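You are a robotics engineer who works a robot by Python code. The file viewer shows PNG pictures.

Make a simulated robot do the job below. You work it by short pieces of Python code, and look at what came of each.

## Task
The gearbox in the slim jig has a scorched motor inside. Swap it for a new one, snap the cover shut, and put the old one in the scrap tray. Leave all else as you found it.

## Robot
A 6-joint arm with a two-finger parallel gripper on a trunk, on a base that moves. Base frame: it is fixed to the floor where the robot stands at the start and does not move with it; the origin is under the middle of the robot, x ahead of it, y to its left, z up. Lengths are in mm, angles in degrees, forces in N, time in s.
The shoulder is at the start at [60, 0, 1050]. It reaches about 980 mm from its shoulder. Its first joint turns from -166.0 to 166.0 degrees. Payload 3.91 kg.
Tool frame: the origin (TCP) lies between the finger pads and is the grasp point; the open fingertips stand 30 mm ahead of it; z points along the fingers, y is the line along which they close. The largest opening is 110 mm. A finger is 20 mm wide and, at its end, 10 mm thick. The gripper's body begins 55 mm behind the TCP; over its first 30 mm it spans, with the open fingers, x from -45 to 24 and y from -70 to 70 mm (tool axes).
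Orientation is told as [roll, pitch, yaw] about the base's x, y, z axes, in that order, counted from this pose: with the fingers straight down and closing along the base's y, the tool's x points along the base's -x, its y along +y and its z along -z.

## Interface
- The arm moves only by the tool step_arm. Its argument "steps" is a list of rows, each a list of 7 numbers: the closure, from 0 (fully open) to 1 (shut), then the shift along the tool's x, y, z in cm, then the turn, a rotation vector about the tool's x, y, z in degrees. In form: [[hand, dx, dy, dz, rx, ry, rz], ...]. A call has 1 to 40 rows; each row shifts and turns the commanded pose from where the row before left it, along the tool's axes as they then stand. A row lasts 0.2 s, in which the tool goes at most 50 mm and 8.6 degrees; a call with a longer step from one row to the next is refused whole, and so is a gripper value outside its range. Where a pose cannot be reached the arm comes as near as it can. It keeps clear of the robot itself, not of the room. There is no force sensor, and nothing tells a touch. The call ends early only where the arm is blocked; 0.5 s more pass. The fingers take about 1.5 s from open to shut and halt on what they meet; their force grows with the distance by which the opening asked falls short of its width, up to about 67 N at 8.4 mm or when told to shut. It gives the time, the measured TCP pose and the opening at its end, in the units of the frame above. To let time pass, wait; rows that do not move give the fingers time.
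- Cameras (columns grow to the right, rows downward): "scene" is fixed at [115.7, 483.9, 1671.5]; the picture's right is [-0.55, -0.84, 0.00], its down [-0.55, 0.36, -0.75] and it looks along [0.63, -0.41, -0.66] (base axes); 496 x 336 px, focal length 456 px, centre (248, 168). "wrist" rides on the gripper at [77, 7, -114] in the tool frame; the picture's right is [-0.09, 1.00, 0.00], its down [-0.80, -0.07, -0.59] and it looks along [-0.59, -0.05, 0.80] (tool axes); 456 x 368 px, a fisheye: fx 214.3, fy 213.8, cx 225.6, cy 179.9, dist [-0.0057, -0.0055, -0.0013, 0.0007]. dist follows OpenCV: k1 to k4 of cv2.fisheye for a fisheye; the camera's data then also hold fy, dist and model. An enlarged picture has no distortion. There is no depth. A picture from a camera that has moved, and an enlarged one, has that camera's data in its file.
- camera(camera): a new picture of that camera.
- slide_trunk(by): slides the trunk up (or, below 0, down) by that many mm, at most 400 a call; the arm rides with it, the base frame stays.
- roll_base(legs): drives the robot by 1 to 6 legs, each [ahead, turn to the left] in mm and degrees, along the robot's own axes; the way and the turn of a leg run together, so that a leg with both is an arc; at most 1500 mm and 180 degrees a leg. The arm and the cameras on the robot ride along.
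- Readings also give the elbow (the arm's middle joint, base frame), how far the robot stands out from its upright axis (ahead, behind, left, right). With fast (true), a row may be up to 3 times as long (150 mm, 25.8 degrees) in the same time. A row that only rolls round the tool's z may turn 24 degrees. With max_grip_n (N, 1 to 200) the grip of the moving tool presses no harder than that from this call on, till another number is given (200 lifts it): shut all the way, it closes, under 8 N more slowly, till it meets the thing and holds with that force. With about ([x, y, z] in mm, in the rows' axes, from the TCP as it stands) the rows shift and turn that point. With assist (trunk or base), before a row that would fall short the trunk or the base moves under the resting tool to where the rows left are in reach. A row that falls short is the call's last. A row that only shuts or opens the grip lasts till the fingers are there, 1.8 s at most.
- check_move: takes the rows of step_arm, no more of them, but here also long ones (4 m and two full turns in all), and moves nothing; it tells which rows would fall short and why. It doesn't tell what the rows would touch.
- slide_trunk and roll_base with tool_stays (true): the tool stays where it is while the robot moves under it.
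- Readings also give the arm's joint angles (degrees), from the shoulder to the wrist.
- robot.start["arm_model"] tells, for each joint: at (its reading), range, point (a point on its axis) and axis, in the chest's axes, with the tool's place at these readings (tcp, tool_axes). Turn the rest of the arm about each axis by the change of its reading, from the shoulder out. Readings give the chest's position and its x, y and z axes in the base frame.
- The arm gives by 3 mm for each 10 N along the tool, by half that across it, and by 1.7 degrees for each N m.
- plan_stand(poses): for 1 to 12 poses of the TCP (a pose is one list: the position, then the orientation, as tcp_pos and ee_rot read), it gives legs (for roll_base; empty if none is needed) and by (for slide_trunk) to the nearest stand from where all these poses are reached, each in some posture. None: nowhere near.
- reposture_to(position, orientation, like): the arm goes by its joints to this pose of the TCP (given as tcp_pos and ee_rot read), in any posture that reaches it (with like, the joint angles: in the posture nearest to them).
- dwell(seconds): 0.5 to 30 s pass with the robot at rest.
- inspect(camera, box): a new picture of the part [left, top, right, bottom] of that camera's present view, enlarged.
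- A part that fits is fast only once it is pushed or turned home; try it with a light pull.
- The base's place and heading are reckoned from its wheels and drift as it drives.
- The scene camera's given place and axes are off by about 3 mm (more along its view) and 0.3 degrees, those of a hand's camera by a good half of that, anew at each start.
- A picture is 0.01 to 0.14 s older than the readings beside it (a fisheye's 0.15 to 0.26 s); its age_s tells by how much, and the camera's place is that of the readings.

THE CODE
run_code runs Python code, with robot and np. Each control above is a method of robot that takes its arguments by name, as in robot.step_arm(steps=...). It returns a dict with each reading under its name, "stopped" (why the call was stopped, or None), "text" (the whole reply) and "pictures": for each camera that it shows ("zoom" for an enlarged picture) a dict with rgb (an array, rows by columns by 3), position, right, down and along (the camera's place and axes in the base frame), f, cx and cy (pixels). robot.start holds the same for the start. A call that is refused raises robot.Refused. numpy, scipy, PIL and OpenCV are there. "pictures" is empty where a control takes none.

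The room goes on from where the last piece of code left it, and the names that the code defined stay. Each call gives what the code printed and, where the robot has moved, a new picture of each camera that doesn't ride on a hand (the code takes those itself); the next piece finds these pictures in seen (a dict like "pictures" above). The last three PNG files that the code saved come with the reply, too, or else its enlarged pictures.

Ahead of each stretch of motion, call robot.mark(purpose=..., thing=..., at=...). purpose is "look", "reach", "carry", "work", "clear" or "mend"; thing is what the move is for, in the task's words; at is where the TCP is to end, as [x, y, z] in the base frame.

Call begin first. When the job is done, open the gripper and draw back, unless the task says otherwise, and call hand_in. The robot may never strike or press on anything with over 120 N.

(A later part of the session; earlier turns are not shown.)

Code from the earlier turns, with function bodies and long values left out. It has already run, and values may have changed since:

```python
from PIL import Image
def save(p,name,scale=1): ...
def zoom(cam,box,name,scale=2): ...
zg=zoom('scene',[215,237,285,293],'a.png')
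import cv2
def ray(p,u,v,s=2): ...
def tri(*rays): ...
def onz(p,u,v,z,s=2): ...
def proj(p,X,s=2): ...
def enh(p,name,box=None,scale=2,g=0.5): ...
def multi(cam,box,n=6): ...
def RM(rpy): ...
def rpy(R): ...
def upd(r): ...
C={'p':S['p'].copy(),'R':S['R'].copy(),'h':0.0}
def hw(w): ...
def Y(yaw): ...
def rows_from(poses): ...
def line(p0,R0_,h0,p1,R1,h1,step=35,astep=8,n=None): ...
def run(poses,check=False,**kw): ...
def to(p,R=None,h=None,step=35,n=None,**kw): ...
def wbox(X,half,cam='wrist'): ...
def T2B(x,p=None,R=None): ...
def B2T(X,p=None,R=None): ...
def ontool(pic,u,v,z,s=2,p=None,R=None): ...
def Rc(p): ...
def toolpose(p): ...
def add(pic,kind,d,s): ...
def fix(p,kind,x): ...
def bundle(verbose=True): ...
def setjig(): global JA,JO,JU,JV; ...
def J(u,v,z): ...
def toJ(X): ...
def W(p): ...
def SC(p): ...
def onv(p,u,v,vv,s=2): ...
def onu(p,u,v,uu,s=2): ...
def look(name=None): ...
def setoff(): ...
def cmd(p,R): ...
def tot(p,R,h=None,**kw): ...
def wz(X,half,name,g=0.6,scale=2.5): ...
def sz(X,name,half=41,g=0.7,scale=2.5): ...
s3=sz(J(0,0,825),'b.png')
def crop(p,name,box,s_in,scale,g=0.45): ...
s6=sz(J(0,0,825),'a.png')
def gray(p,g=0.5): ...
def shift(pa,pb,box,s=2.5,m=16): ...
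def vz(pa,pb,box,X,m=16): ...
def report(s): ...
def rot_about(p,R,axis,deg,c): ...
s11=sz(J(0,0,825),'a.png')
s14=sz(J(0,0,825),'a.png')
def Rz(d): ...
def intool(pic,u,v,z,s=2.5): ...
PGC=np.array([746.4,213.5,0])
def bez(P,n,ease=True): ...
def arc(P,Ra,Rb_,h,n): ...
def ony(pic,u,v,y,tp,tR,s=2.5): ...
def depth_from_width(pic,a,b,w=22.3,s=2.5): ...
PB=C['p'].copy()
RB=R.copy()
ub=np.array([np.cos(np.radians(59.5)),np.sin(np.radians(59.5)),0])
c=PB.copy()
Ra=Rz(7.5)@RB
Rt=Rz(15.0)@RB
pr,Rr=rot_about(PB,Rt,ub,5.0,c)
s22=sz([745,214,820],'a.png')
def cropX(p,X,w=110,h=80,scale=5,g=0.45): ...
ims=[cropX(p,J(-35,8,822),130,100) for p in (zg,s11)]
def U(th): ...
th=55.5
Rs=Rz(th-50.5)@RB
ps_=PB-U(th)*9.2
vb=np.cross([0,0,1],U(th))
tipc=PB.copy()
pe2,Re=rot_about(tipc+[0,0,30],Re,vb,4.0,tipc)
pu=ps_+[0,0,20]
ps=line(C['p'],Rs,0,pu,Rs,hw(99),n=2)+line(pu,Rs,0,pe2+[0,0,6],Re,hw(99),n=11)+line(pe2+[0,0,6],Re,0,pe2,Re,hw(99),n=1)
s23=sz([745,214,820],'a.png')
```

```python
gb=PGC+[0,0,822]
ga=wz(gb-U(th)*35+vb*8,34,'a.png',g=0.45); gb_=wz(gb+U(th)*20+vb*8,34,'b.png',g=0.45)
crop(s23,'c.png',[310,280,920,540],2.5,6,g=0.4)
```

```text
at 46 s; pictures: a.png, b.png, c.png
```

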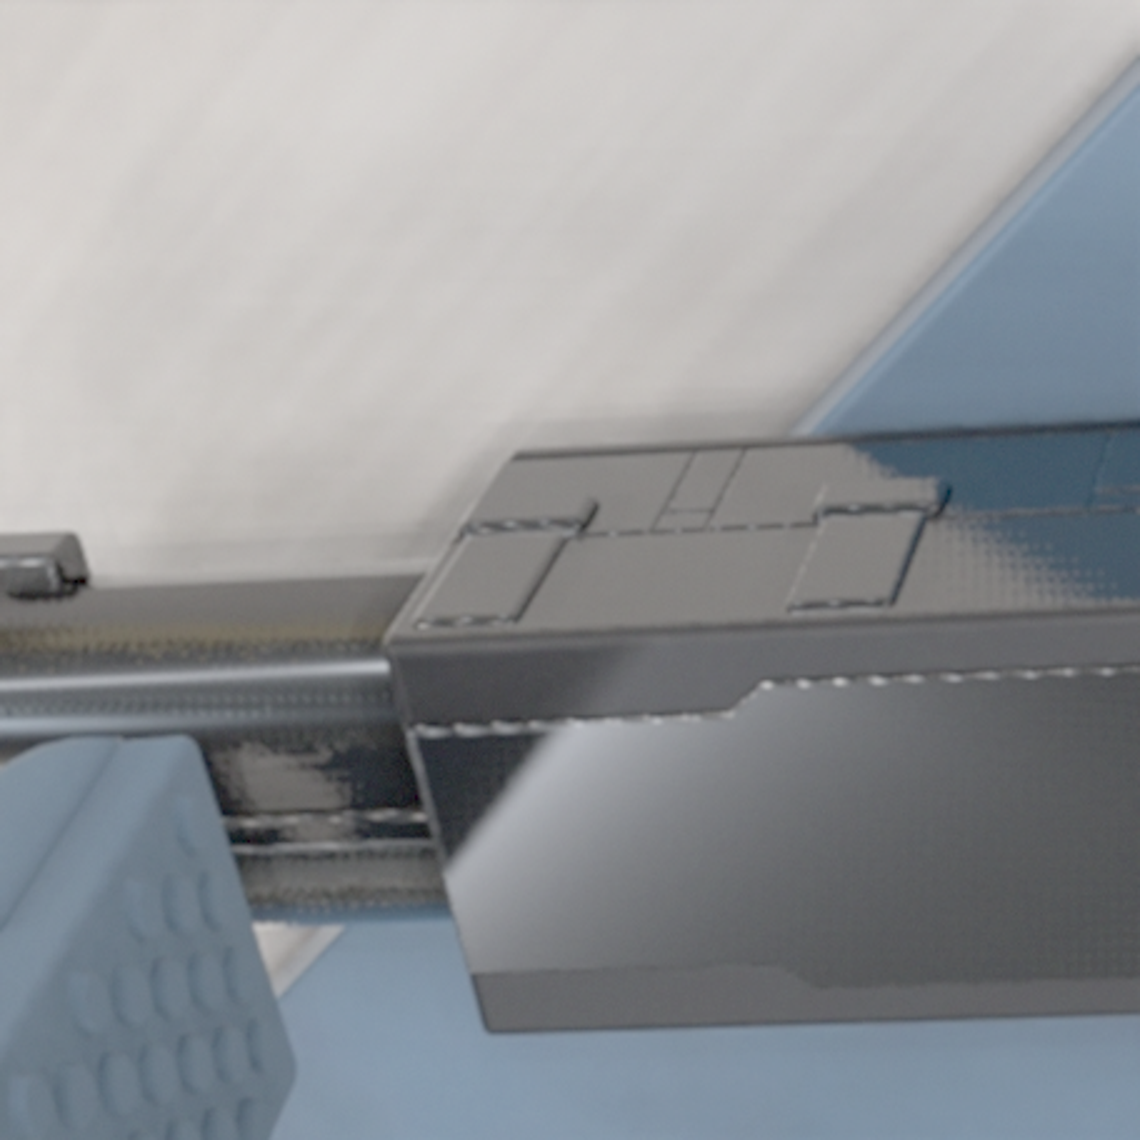

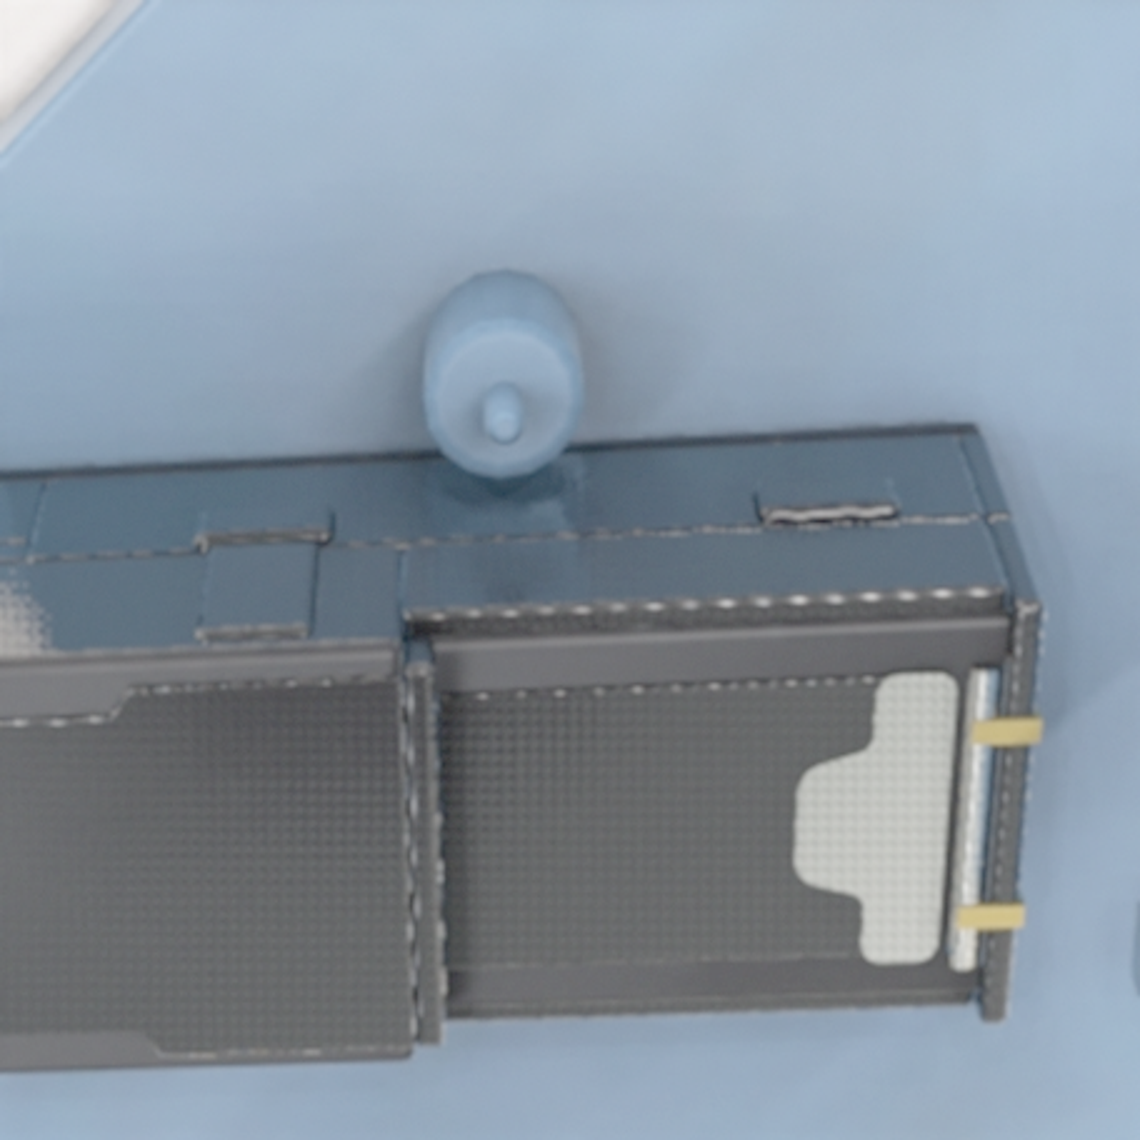

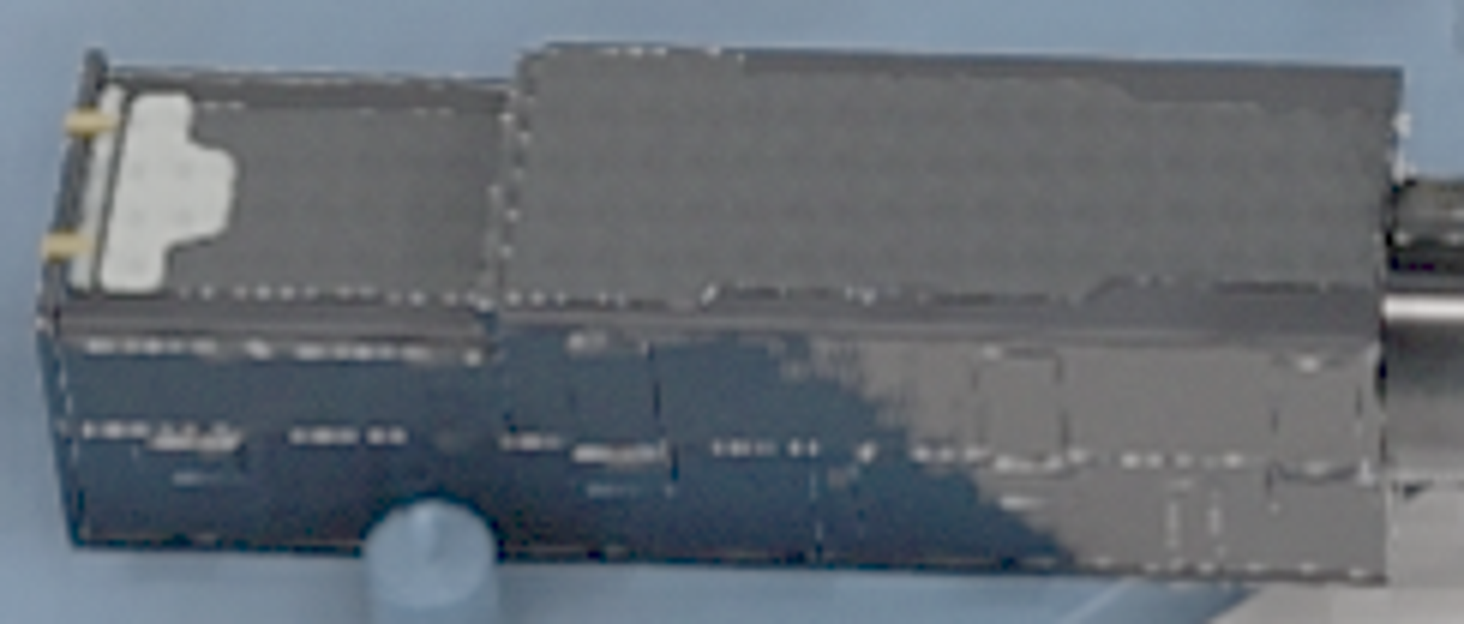

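```python
tp,tR=toolpose(ga)
E={}
for n,pic,a,b,z in [('front near',ga,(386,645),(887,419.6),834),('front far',ga,(487,1031),(894,308),834),('rear near',gb_,(1030,603),(328.7,412.5),832),('rear far',gb_,(995,1017),(349.6,300.8),832),('rear bot',gb_,(975,426),(341,507),809),('front bot',ga,(514,453),(887,522),809),('peg',gb_,(503,398),(490,510),816.8)]:
    X,r=tri(ray(W(pic),*a,2.5),ray(SC(s23),*b,2.5)); E[n]=onz(W(pic),*a,z,2.5); print(n,X,r,'| on z',E[n],B2T(E[n],tp,tR))
d=E['rear near']+E['rear far']-E['front near']-E['front far']; print('axis',np.degrees(np.arctan2(d[1],d[0])),np.linalg.norm(d[:2])/2)
cen=(E['rear near']+E['rear far']+E['front near']+E['front far'])/4; print('centre',cen,'tip centre',tp+tR@[0,0,30])
for n,uv in [('fing near',(196,738)),('fing far',(297,1070))]: print(n,intool(ga,*uv,30))
```

```text
front near [714.   184.51 832.49] [0.5, 0.5] | on z [713.62 185.97 834.  ] [ 11.35 -41.01  34.63]
front far [732.01 172.55 833.32] [0.01, 0.01] | on z [731.83 173.03 834.  ] [-10.99 -41.2   34.7 ]
rear near [761.69 255.06 833.19] [0.08, 0.08] | on z [762.27 254.99 832.  ] [10.92 43.35 30.32]
rear far [780.01 242.33 832.56] [0.02, 0.02] | on z [780.35 242.24 832.  ] [-11.2   43.23  30.38]
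rear bot [762.66 255.15 809.01] [0.0, 0.0] | on z [762.67 255.15 809.  ] [10.74 45.42 53.23]
front bot [713.51 185.85 809.48] [0.04, 0.04] | on z [713.55 185.65 809.  ] [ 11.28 -39.45  59.58]
peg [744.11 238.27 816.35] [0.12, 0.12] | on z [743.99 238.49 816.8 ] [16.51 20.56 47.26]
axis 54.894836855938635 84.4799943221391
centre [747.02 214.06 833.  ] tip centre [746.51 213.31 835.58]
fing near [  9.35 -49.9   30.  ]
fing far [ -9.74 -50.06  30.  ]
at 46 s; pictures: none, as the robot has not moved
```

```python
R=C['R']; pq=C['p']+[0.3,0.5,-7.8]
robot.mark(purpose='reach',thing='gearbox cover',at=pq.tolist())
run(line(C['p'],R,0,pq,R,hw(92),n=2)+[(pq,R,hw(92)),(pq,R,1.0)],max_grip_n=67)
PE=C['p'].copy(); RE=R.copy()
w24=look(); s24=sz([745,214,820],'a.png'); g24=wz(gb-U(th)*35+vb*8,34,'b.png',g=0.5); g24b=wz(gb+U(th)*30+vb*8,34,'c.png',g=0.5)
```

```text
t 47.4 tcp [748.6, 214.6, 858.3] rot [-4.4, -0.4, -34.8] w 85.1 stopped None
   cmd [749.65 215.9  857.33] [ -4.2   -0.25 -34.71] err [-1.05 -1.3   0.97]
   true J [  72.23 -107.29  858.2 ] rpy [ -4.62  -0.21 -34.86] off [-1.24  0.17  0.87]
at 47 s; pictures: scene, a.png, b.png, c.png
```

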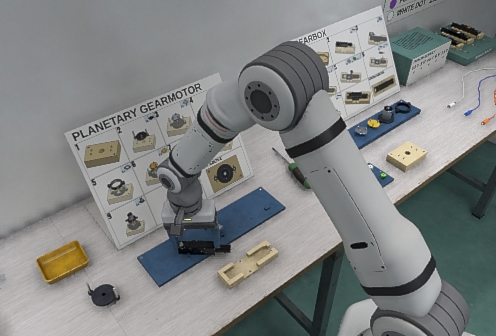

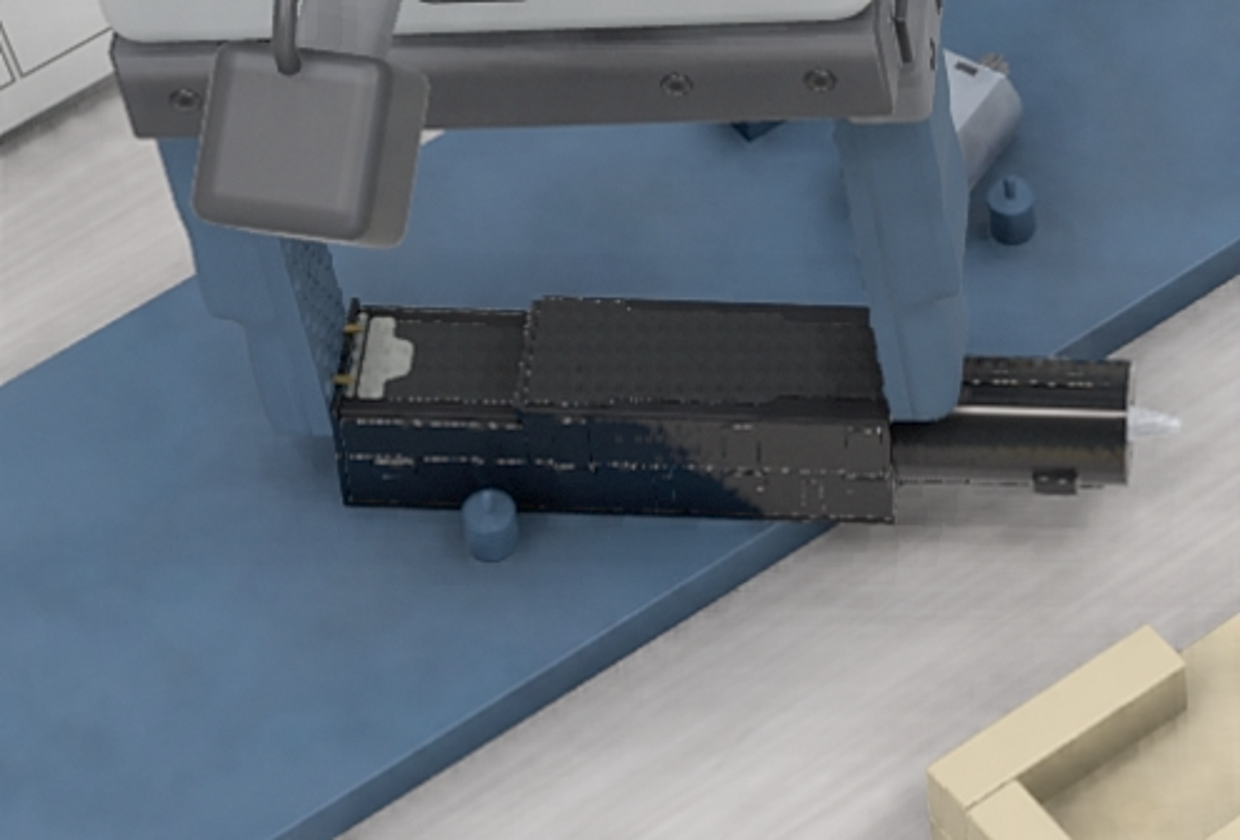

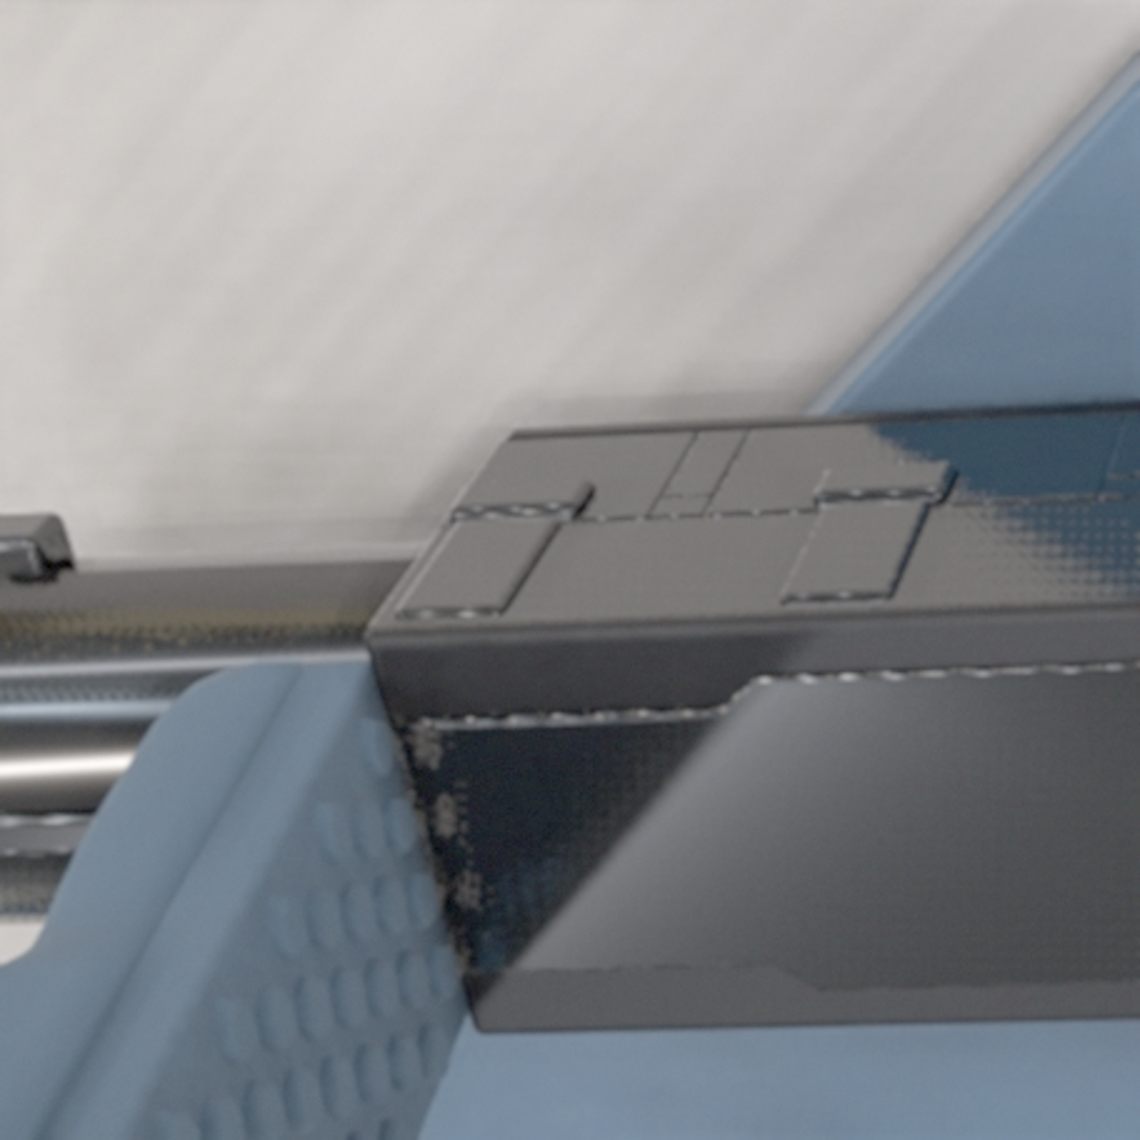

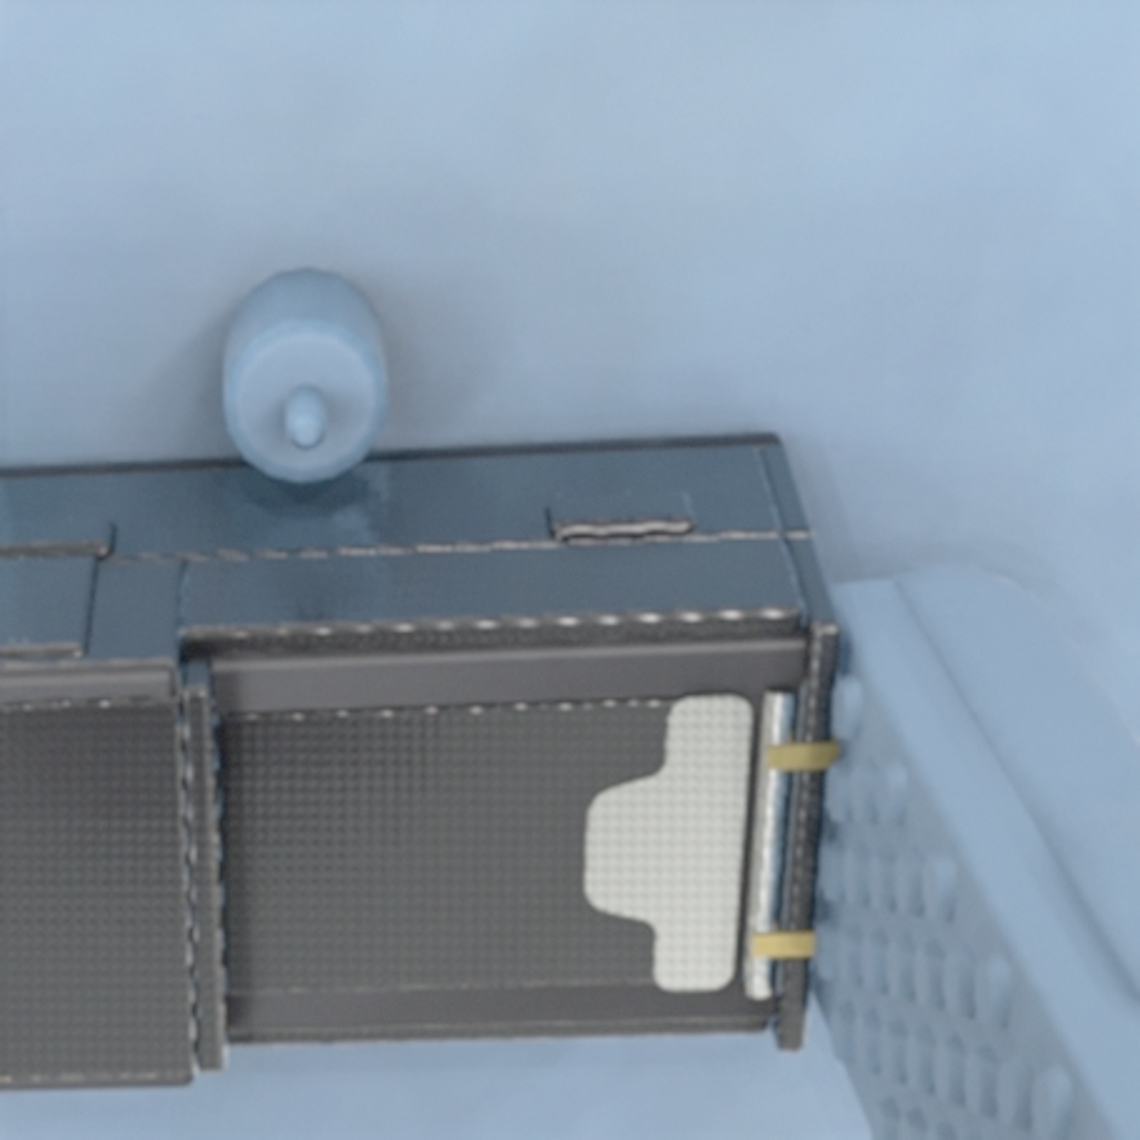

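```python
pq=PE-[0,0,1.2]; R=RE
robot.mark(purpose='work',thing='gearbox cover',at=(pq+[0,0,13.5]).tolist())
run([(PE,R,hw(90)),(pq,R,hw(90)),(pq,R,hw(90)),(pq,R,1.0)],max_grip_n=67)
PE=pq.copy()
cz=PB.copy()
def tw(deg,dz):
    p,R_=rot_about(PE,RE,[0,0,1],deg,cz); return (p+[0,0,dz],R_,1.0)
run([tw(3,0),tw(6,0),tw(8.5,1.5),tw(10,4.5),tw(11,7.5),tw(11.7,10.5),tw(12.2,13.5)])
w25=look(); s25=sz([745,214,820],'a.png'); g25=wz([742,208,825],110,'b.png')
```

```text
t 49.1 tcp [748.3, 214.2, 857.9] rot [-4.5, -0.5, -34.7] w 85.1 stopped None
   cmd [749.65 215.9  856.13] [ -4.2   -0.25 -34.71] err [-1.35 -1.7   1.77]
t 50.9 tcp [747.2, 215.1, 858.7] rot [-4.6, -0.1, -27.7] w 85.1 stopped None
   cmd [749.14 216.16 869.63] [ -4.2   -0.25 -22.51] err [ -1.94  -1.06 -10.93]
   true J [  72.72 -106.37  859.49] rpy [ -4.48   0.07 -27.74] off [ -1.7    0.31 -10.14]
at 51 s; pictures: scene, a.png, b.png
```

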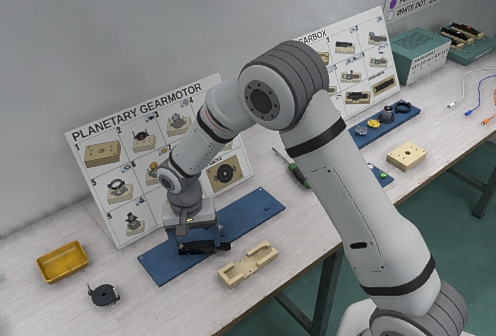

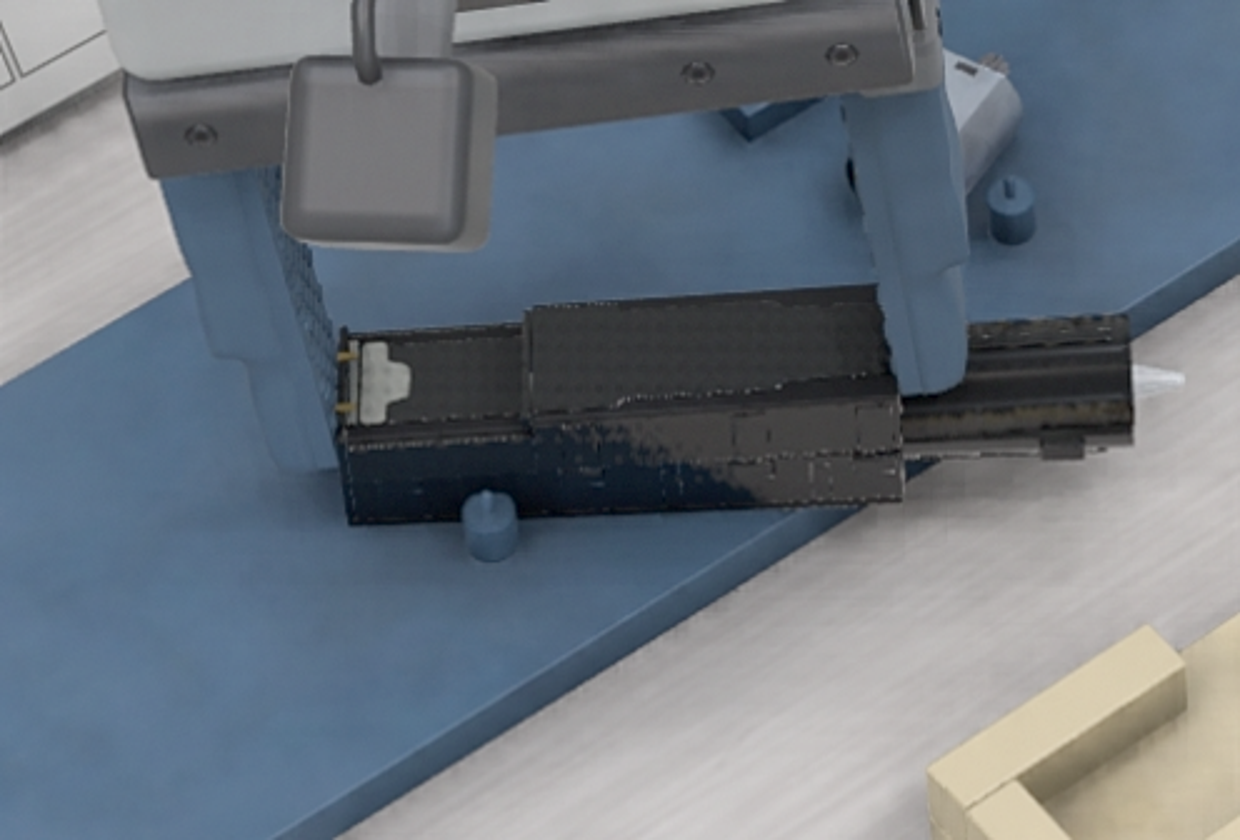

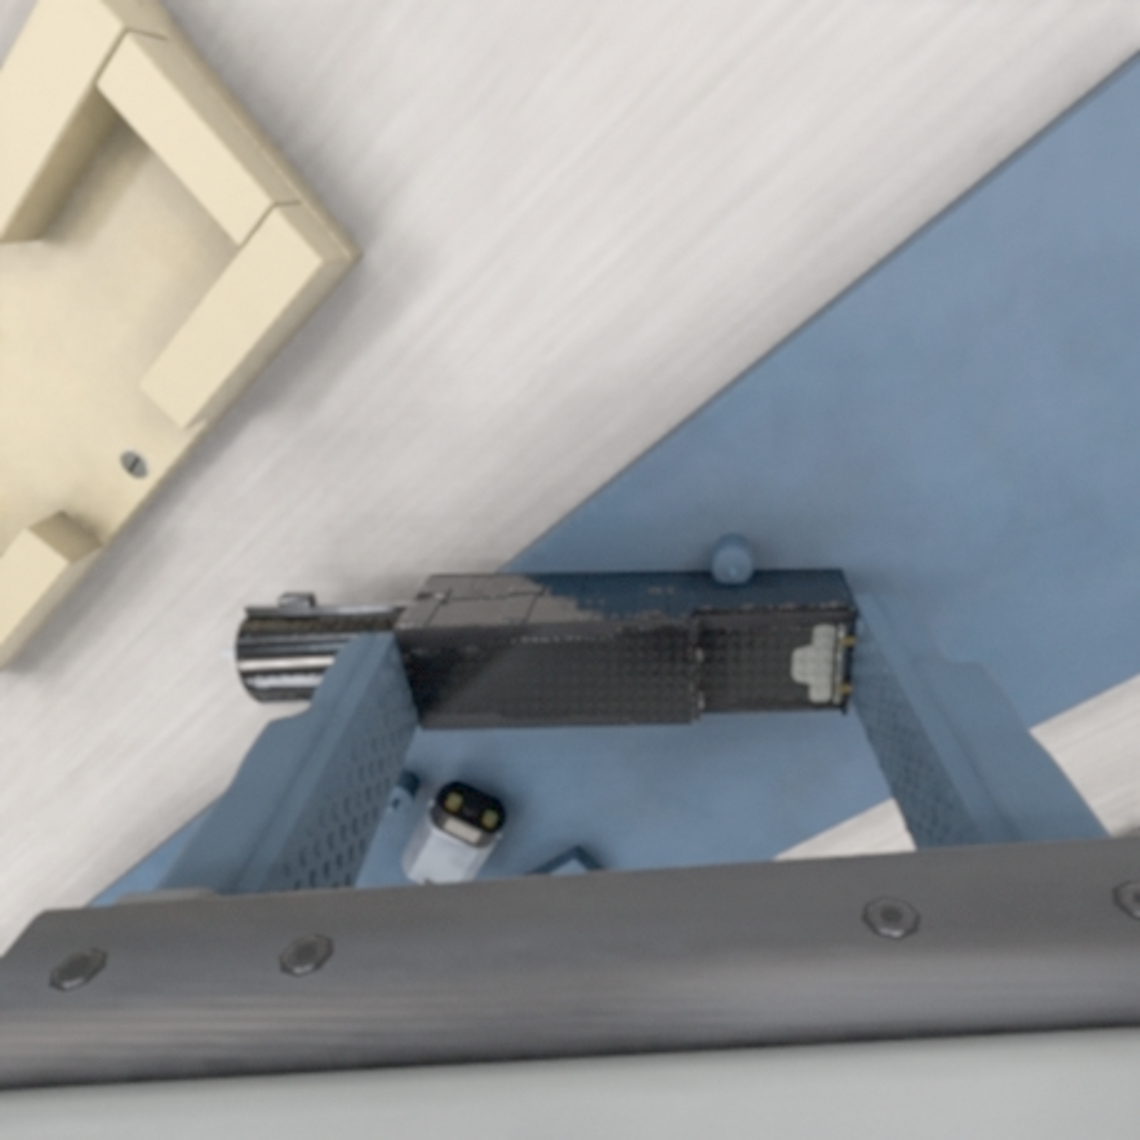

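```python
robot.mark(purpose='work',thing='gearbox cover',at=(PE+[0,0,18]).tolist())
run([tw(13.2,14.5),tw(13.7,16.2),tw(14.0,18)])
w26=look(); s26=sz([745,214,820],'a.png'); g26=wz([742,208,825],110,'b.png')
```

```text
t 51.8 tcp [747.4, 215.0, 861.1] rot [-4.3, 0.2, -26.5] w 85.2 stopped None
   cmd [749.06 216.19 874.13] [ -4.2   -0.25 -20.71] err [ -1.66  -1.19 -13.03]
   true J [  72.6  -105.54  861.35] rpy [ -4.31   0.28 -26.42] off [ -2.43   0.07 -12.77]
at 52 s; pictures: scene, a.png, b.png
```

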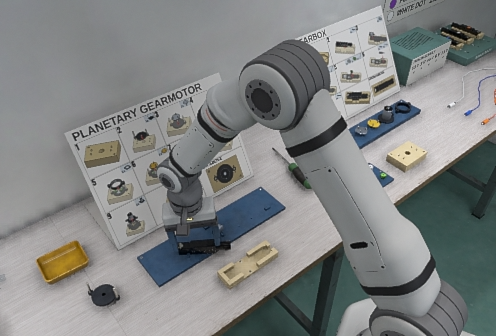

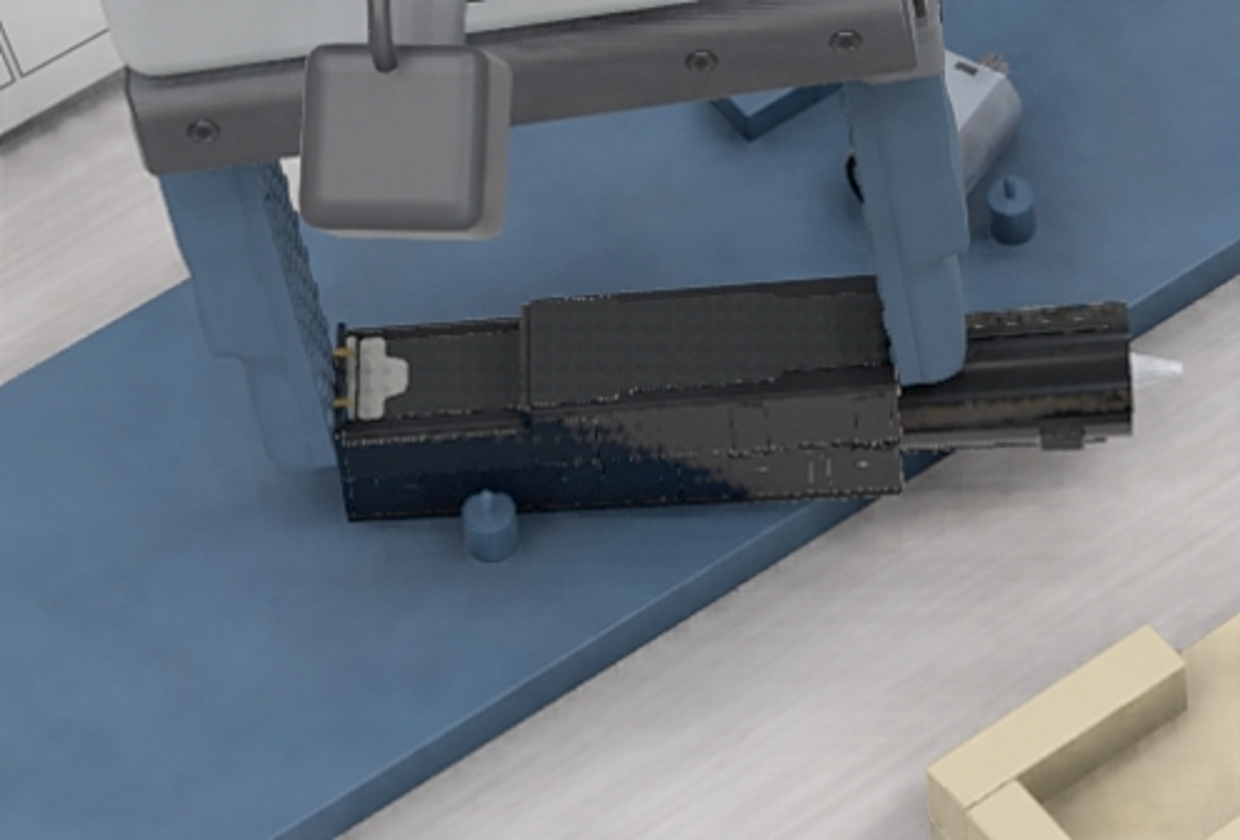

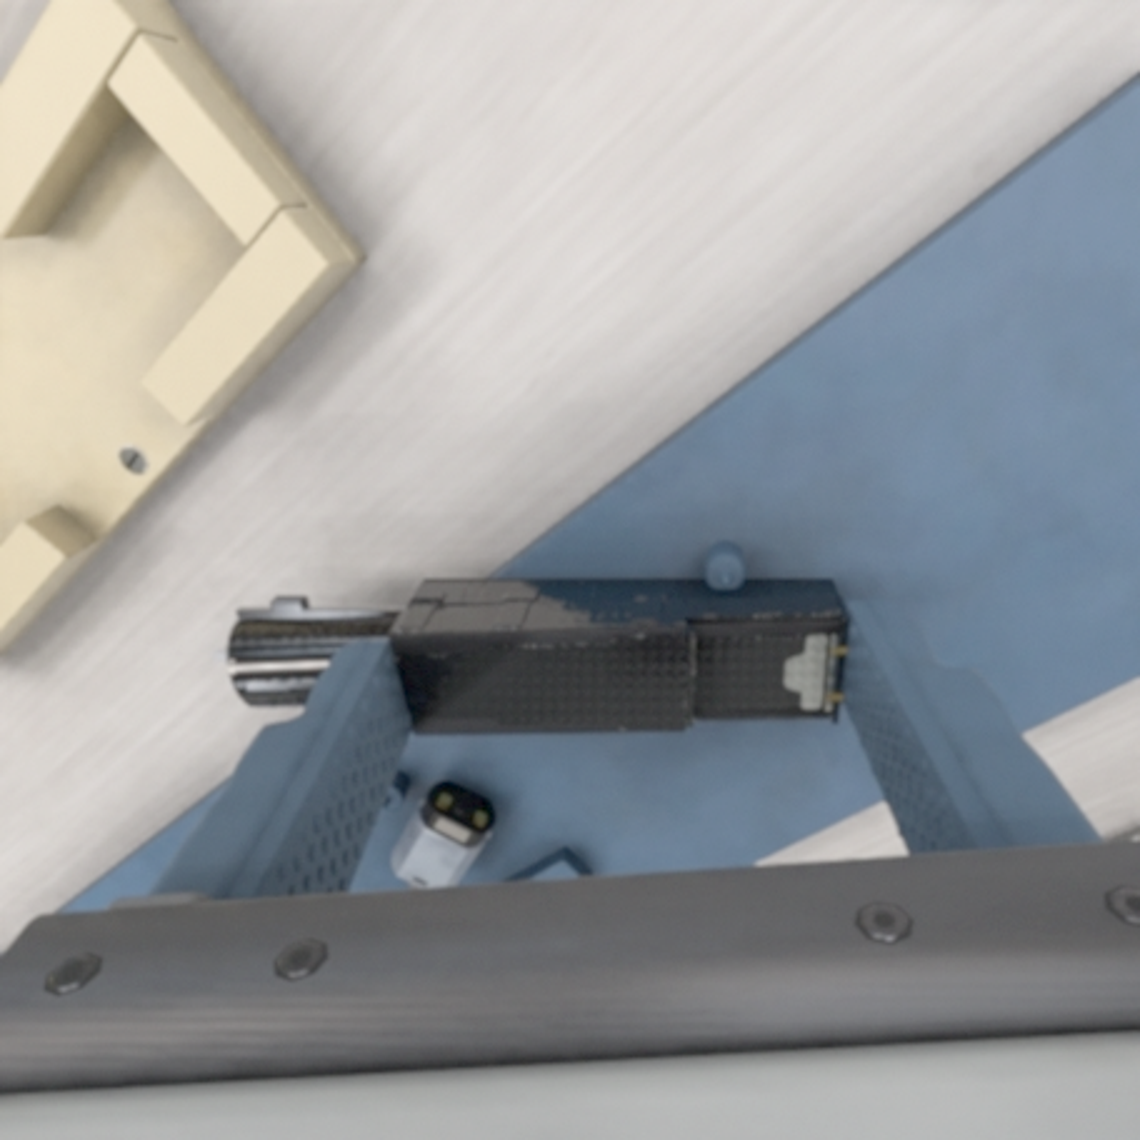

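```python
robot.mark(purpose='work',thing='gearbox cover',at=(PE+[0,0,22]).tolist())
run([tw(16.2,18.5),tw(17.0,22.3)])
w27=look(); s27=sz([745,214,820],'a.png'); g27=wz([742,208,825],110,'b.png')
```

```text
t 52.7 tcp [745.0, 215.6, 863.8] rot [-3.9, 0.3, -24.0] w 85.2 stopped None
   cmd [748.93 216.23 878.43] [ -4.2   -0.25 -17.71] err [ -3.93  -0.63 -14.63]
   true J [  72.94 -104.57  864.12] rpy [ -3.84   0.52 -24.14] off [ -3.29   0.26 -14.31]
at 53 s; pictures: scene, a.png, b.png
```

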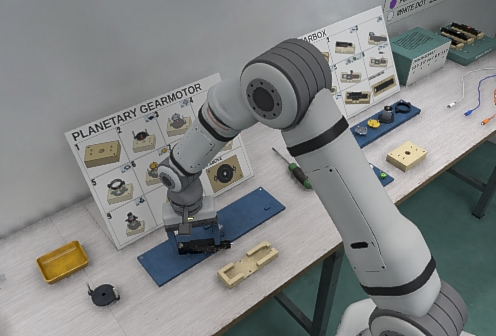

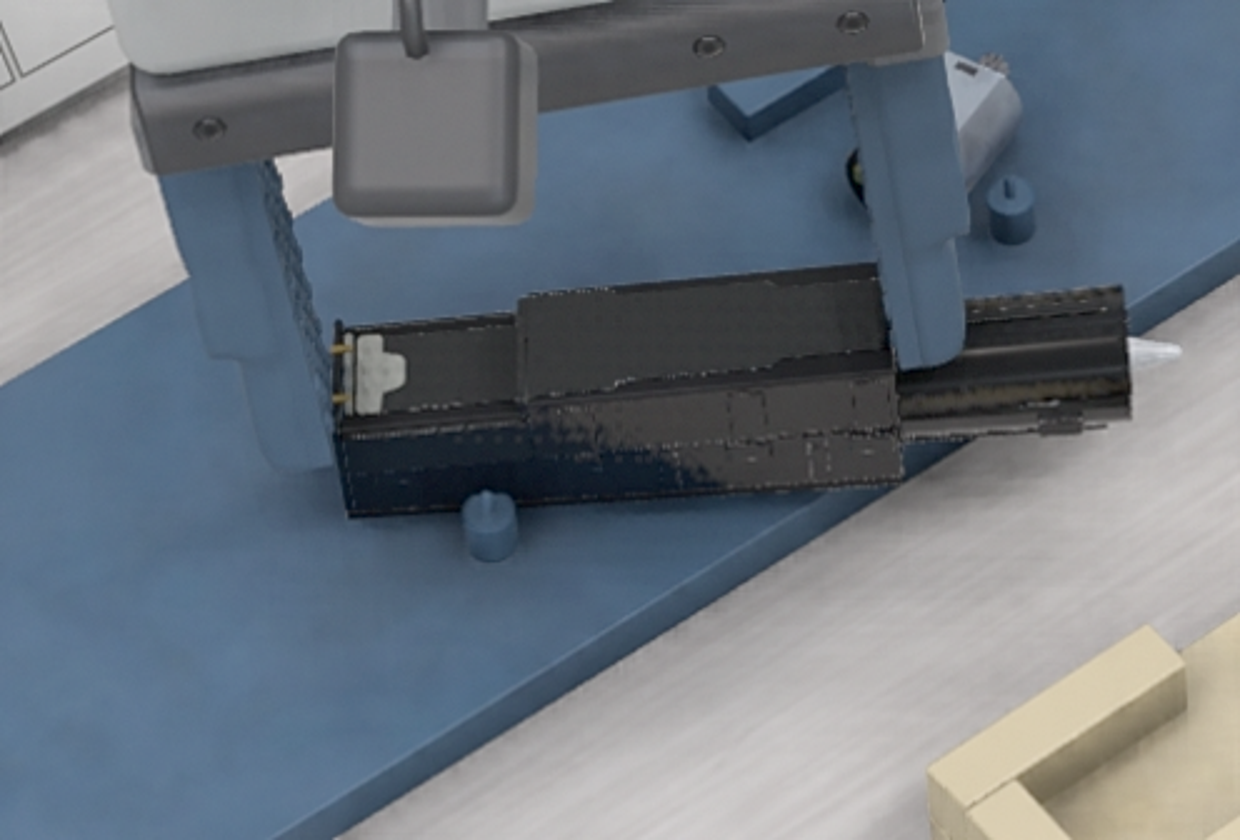

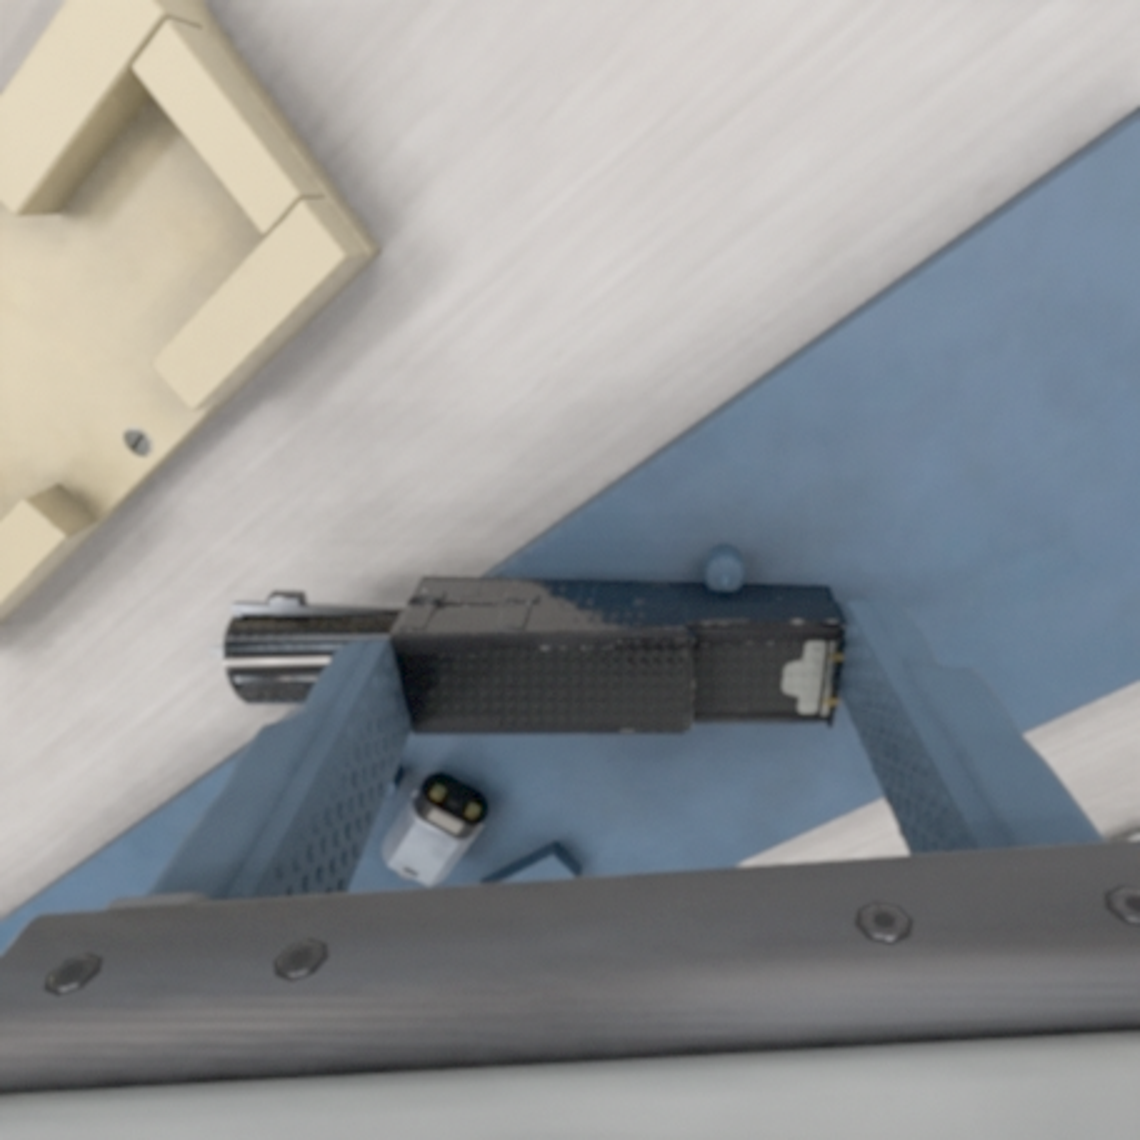

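```python
robot.mark(purpose='mend',thing='gearbox',at=PE.tolist())
run([tw(16,17),tw(14.5,12),tw(12.5,8),tw(10,5.5),tw(7.5,4.5),tw(5.5,3),tw(5,1.2)])
w28=look('c.png'); s28=sz([745,214,820],'a.png'); g28=wz([742,208,825],110,'b.png')
```

```text
t 54.5 tcp [748.3, 215.3, 860.8] rot [-3.5, -0.1, -29.8] w 85.2 stopped None
   cmd [749.45 216.02 857.33] [ -4.2   -0.25 -29.71] err [-1.15 -0.72  3.47]
   true J [  73.87 -107.66  861.28] rpy [ -3.53  -0.11 -29.73] off [-0.84  1.72  3.95]
at 55 s; pictures: scene, c.png, a.png, b.png
```

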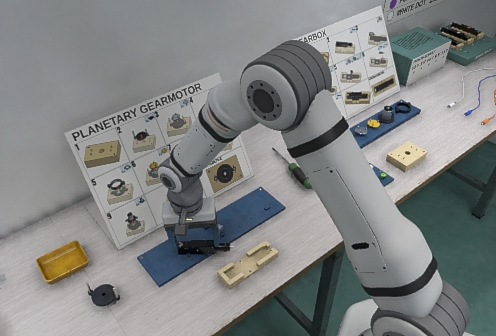

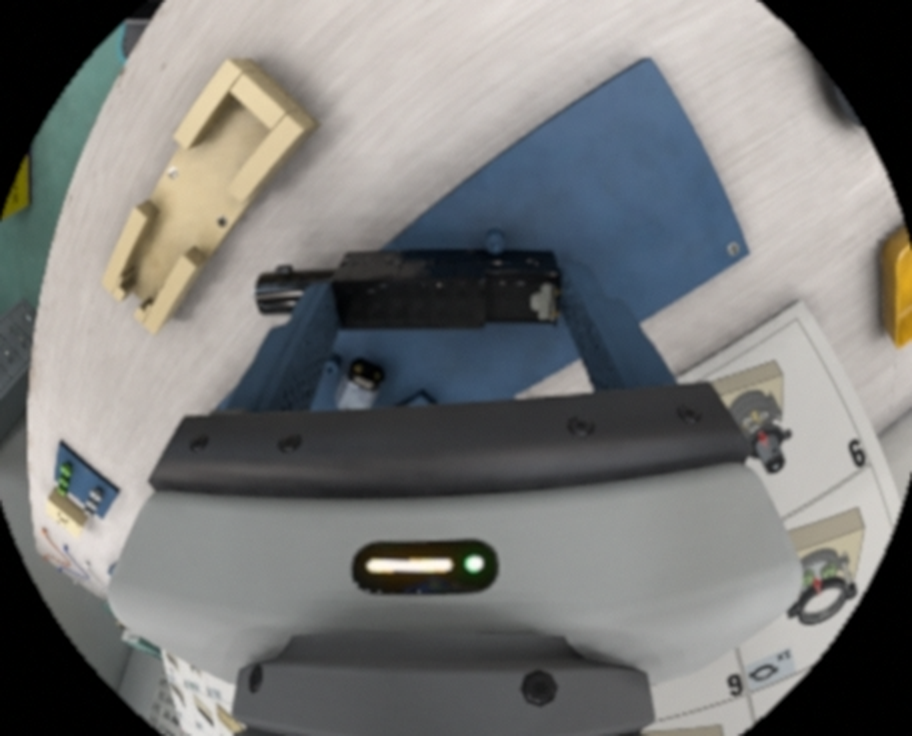

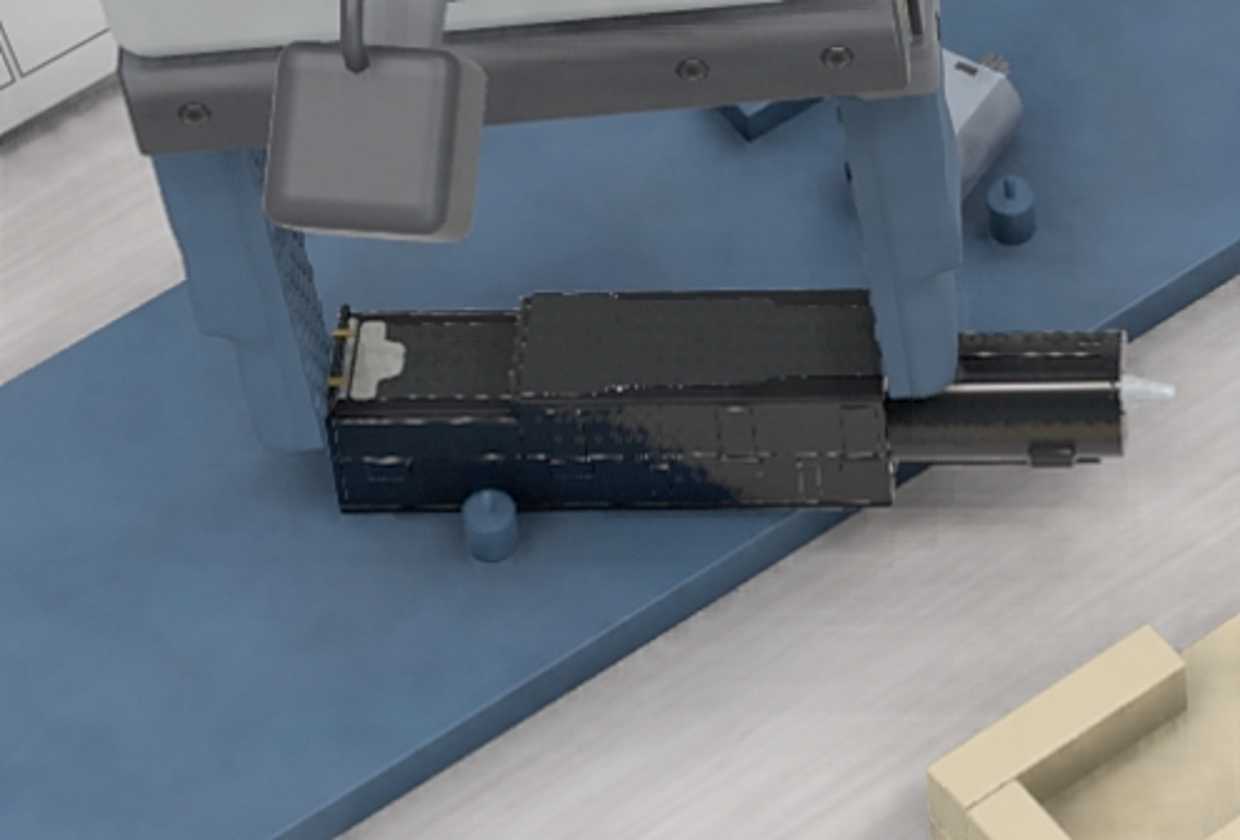

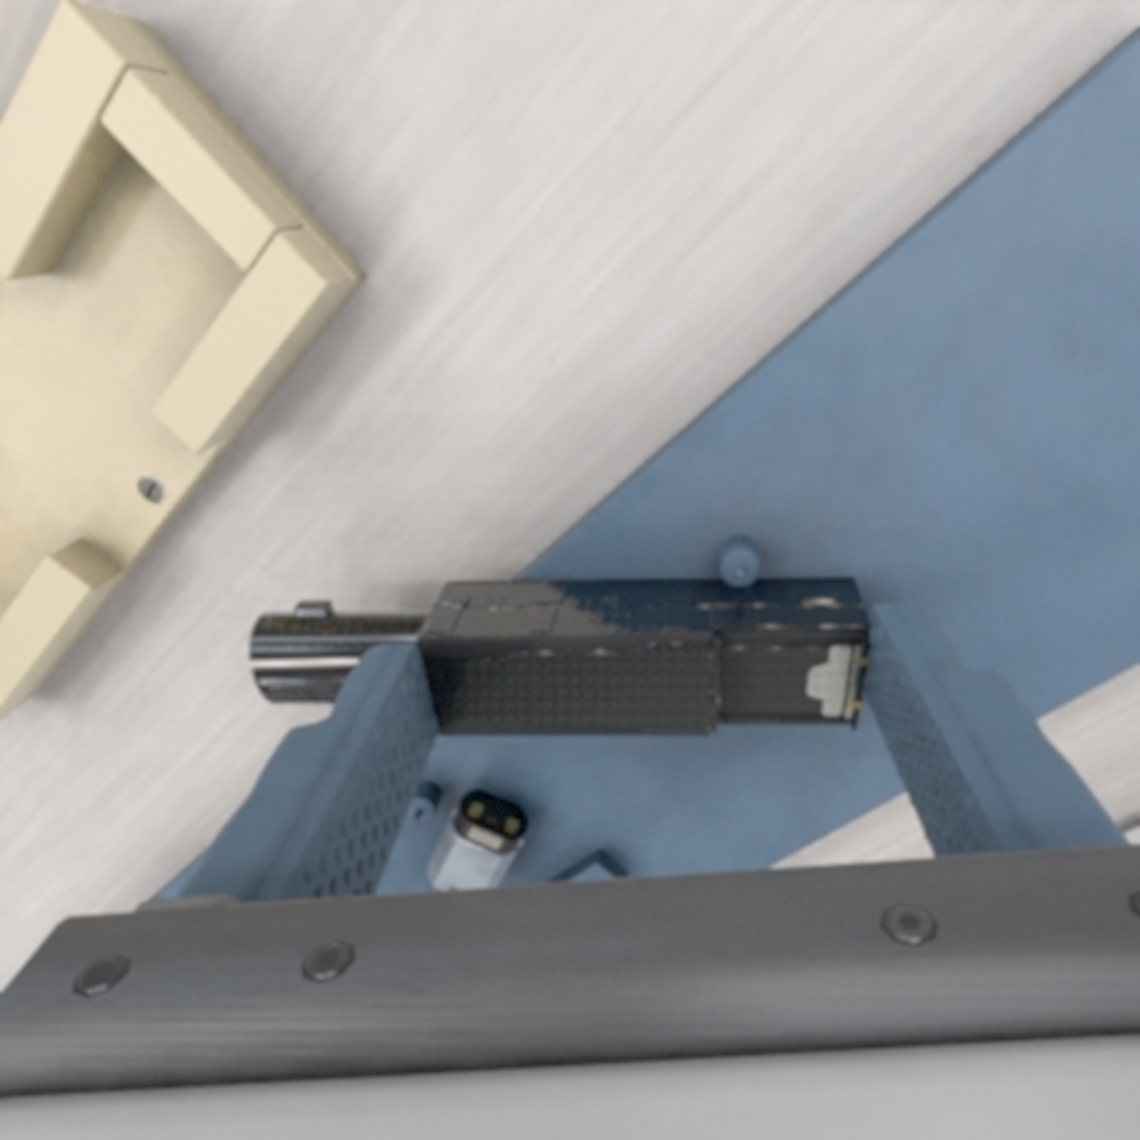

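```python
sj=sz(J(0,0,812),'a.png',g=1.0)
p=robot.inspect(camera='wrist',box=[45,25,165,170])['pictures']['zoom']; enh(p,'b.png',None,2.5,1.0)
p=robot.inspect(camera='scene',box=[255,130,320,195])['pictures']['zoom']; enh(p,'c.png',None,2.5,0.7)
```

```text
at 55 s; pictures: a.png, b.png, c.png
```

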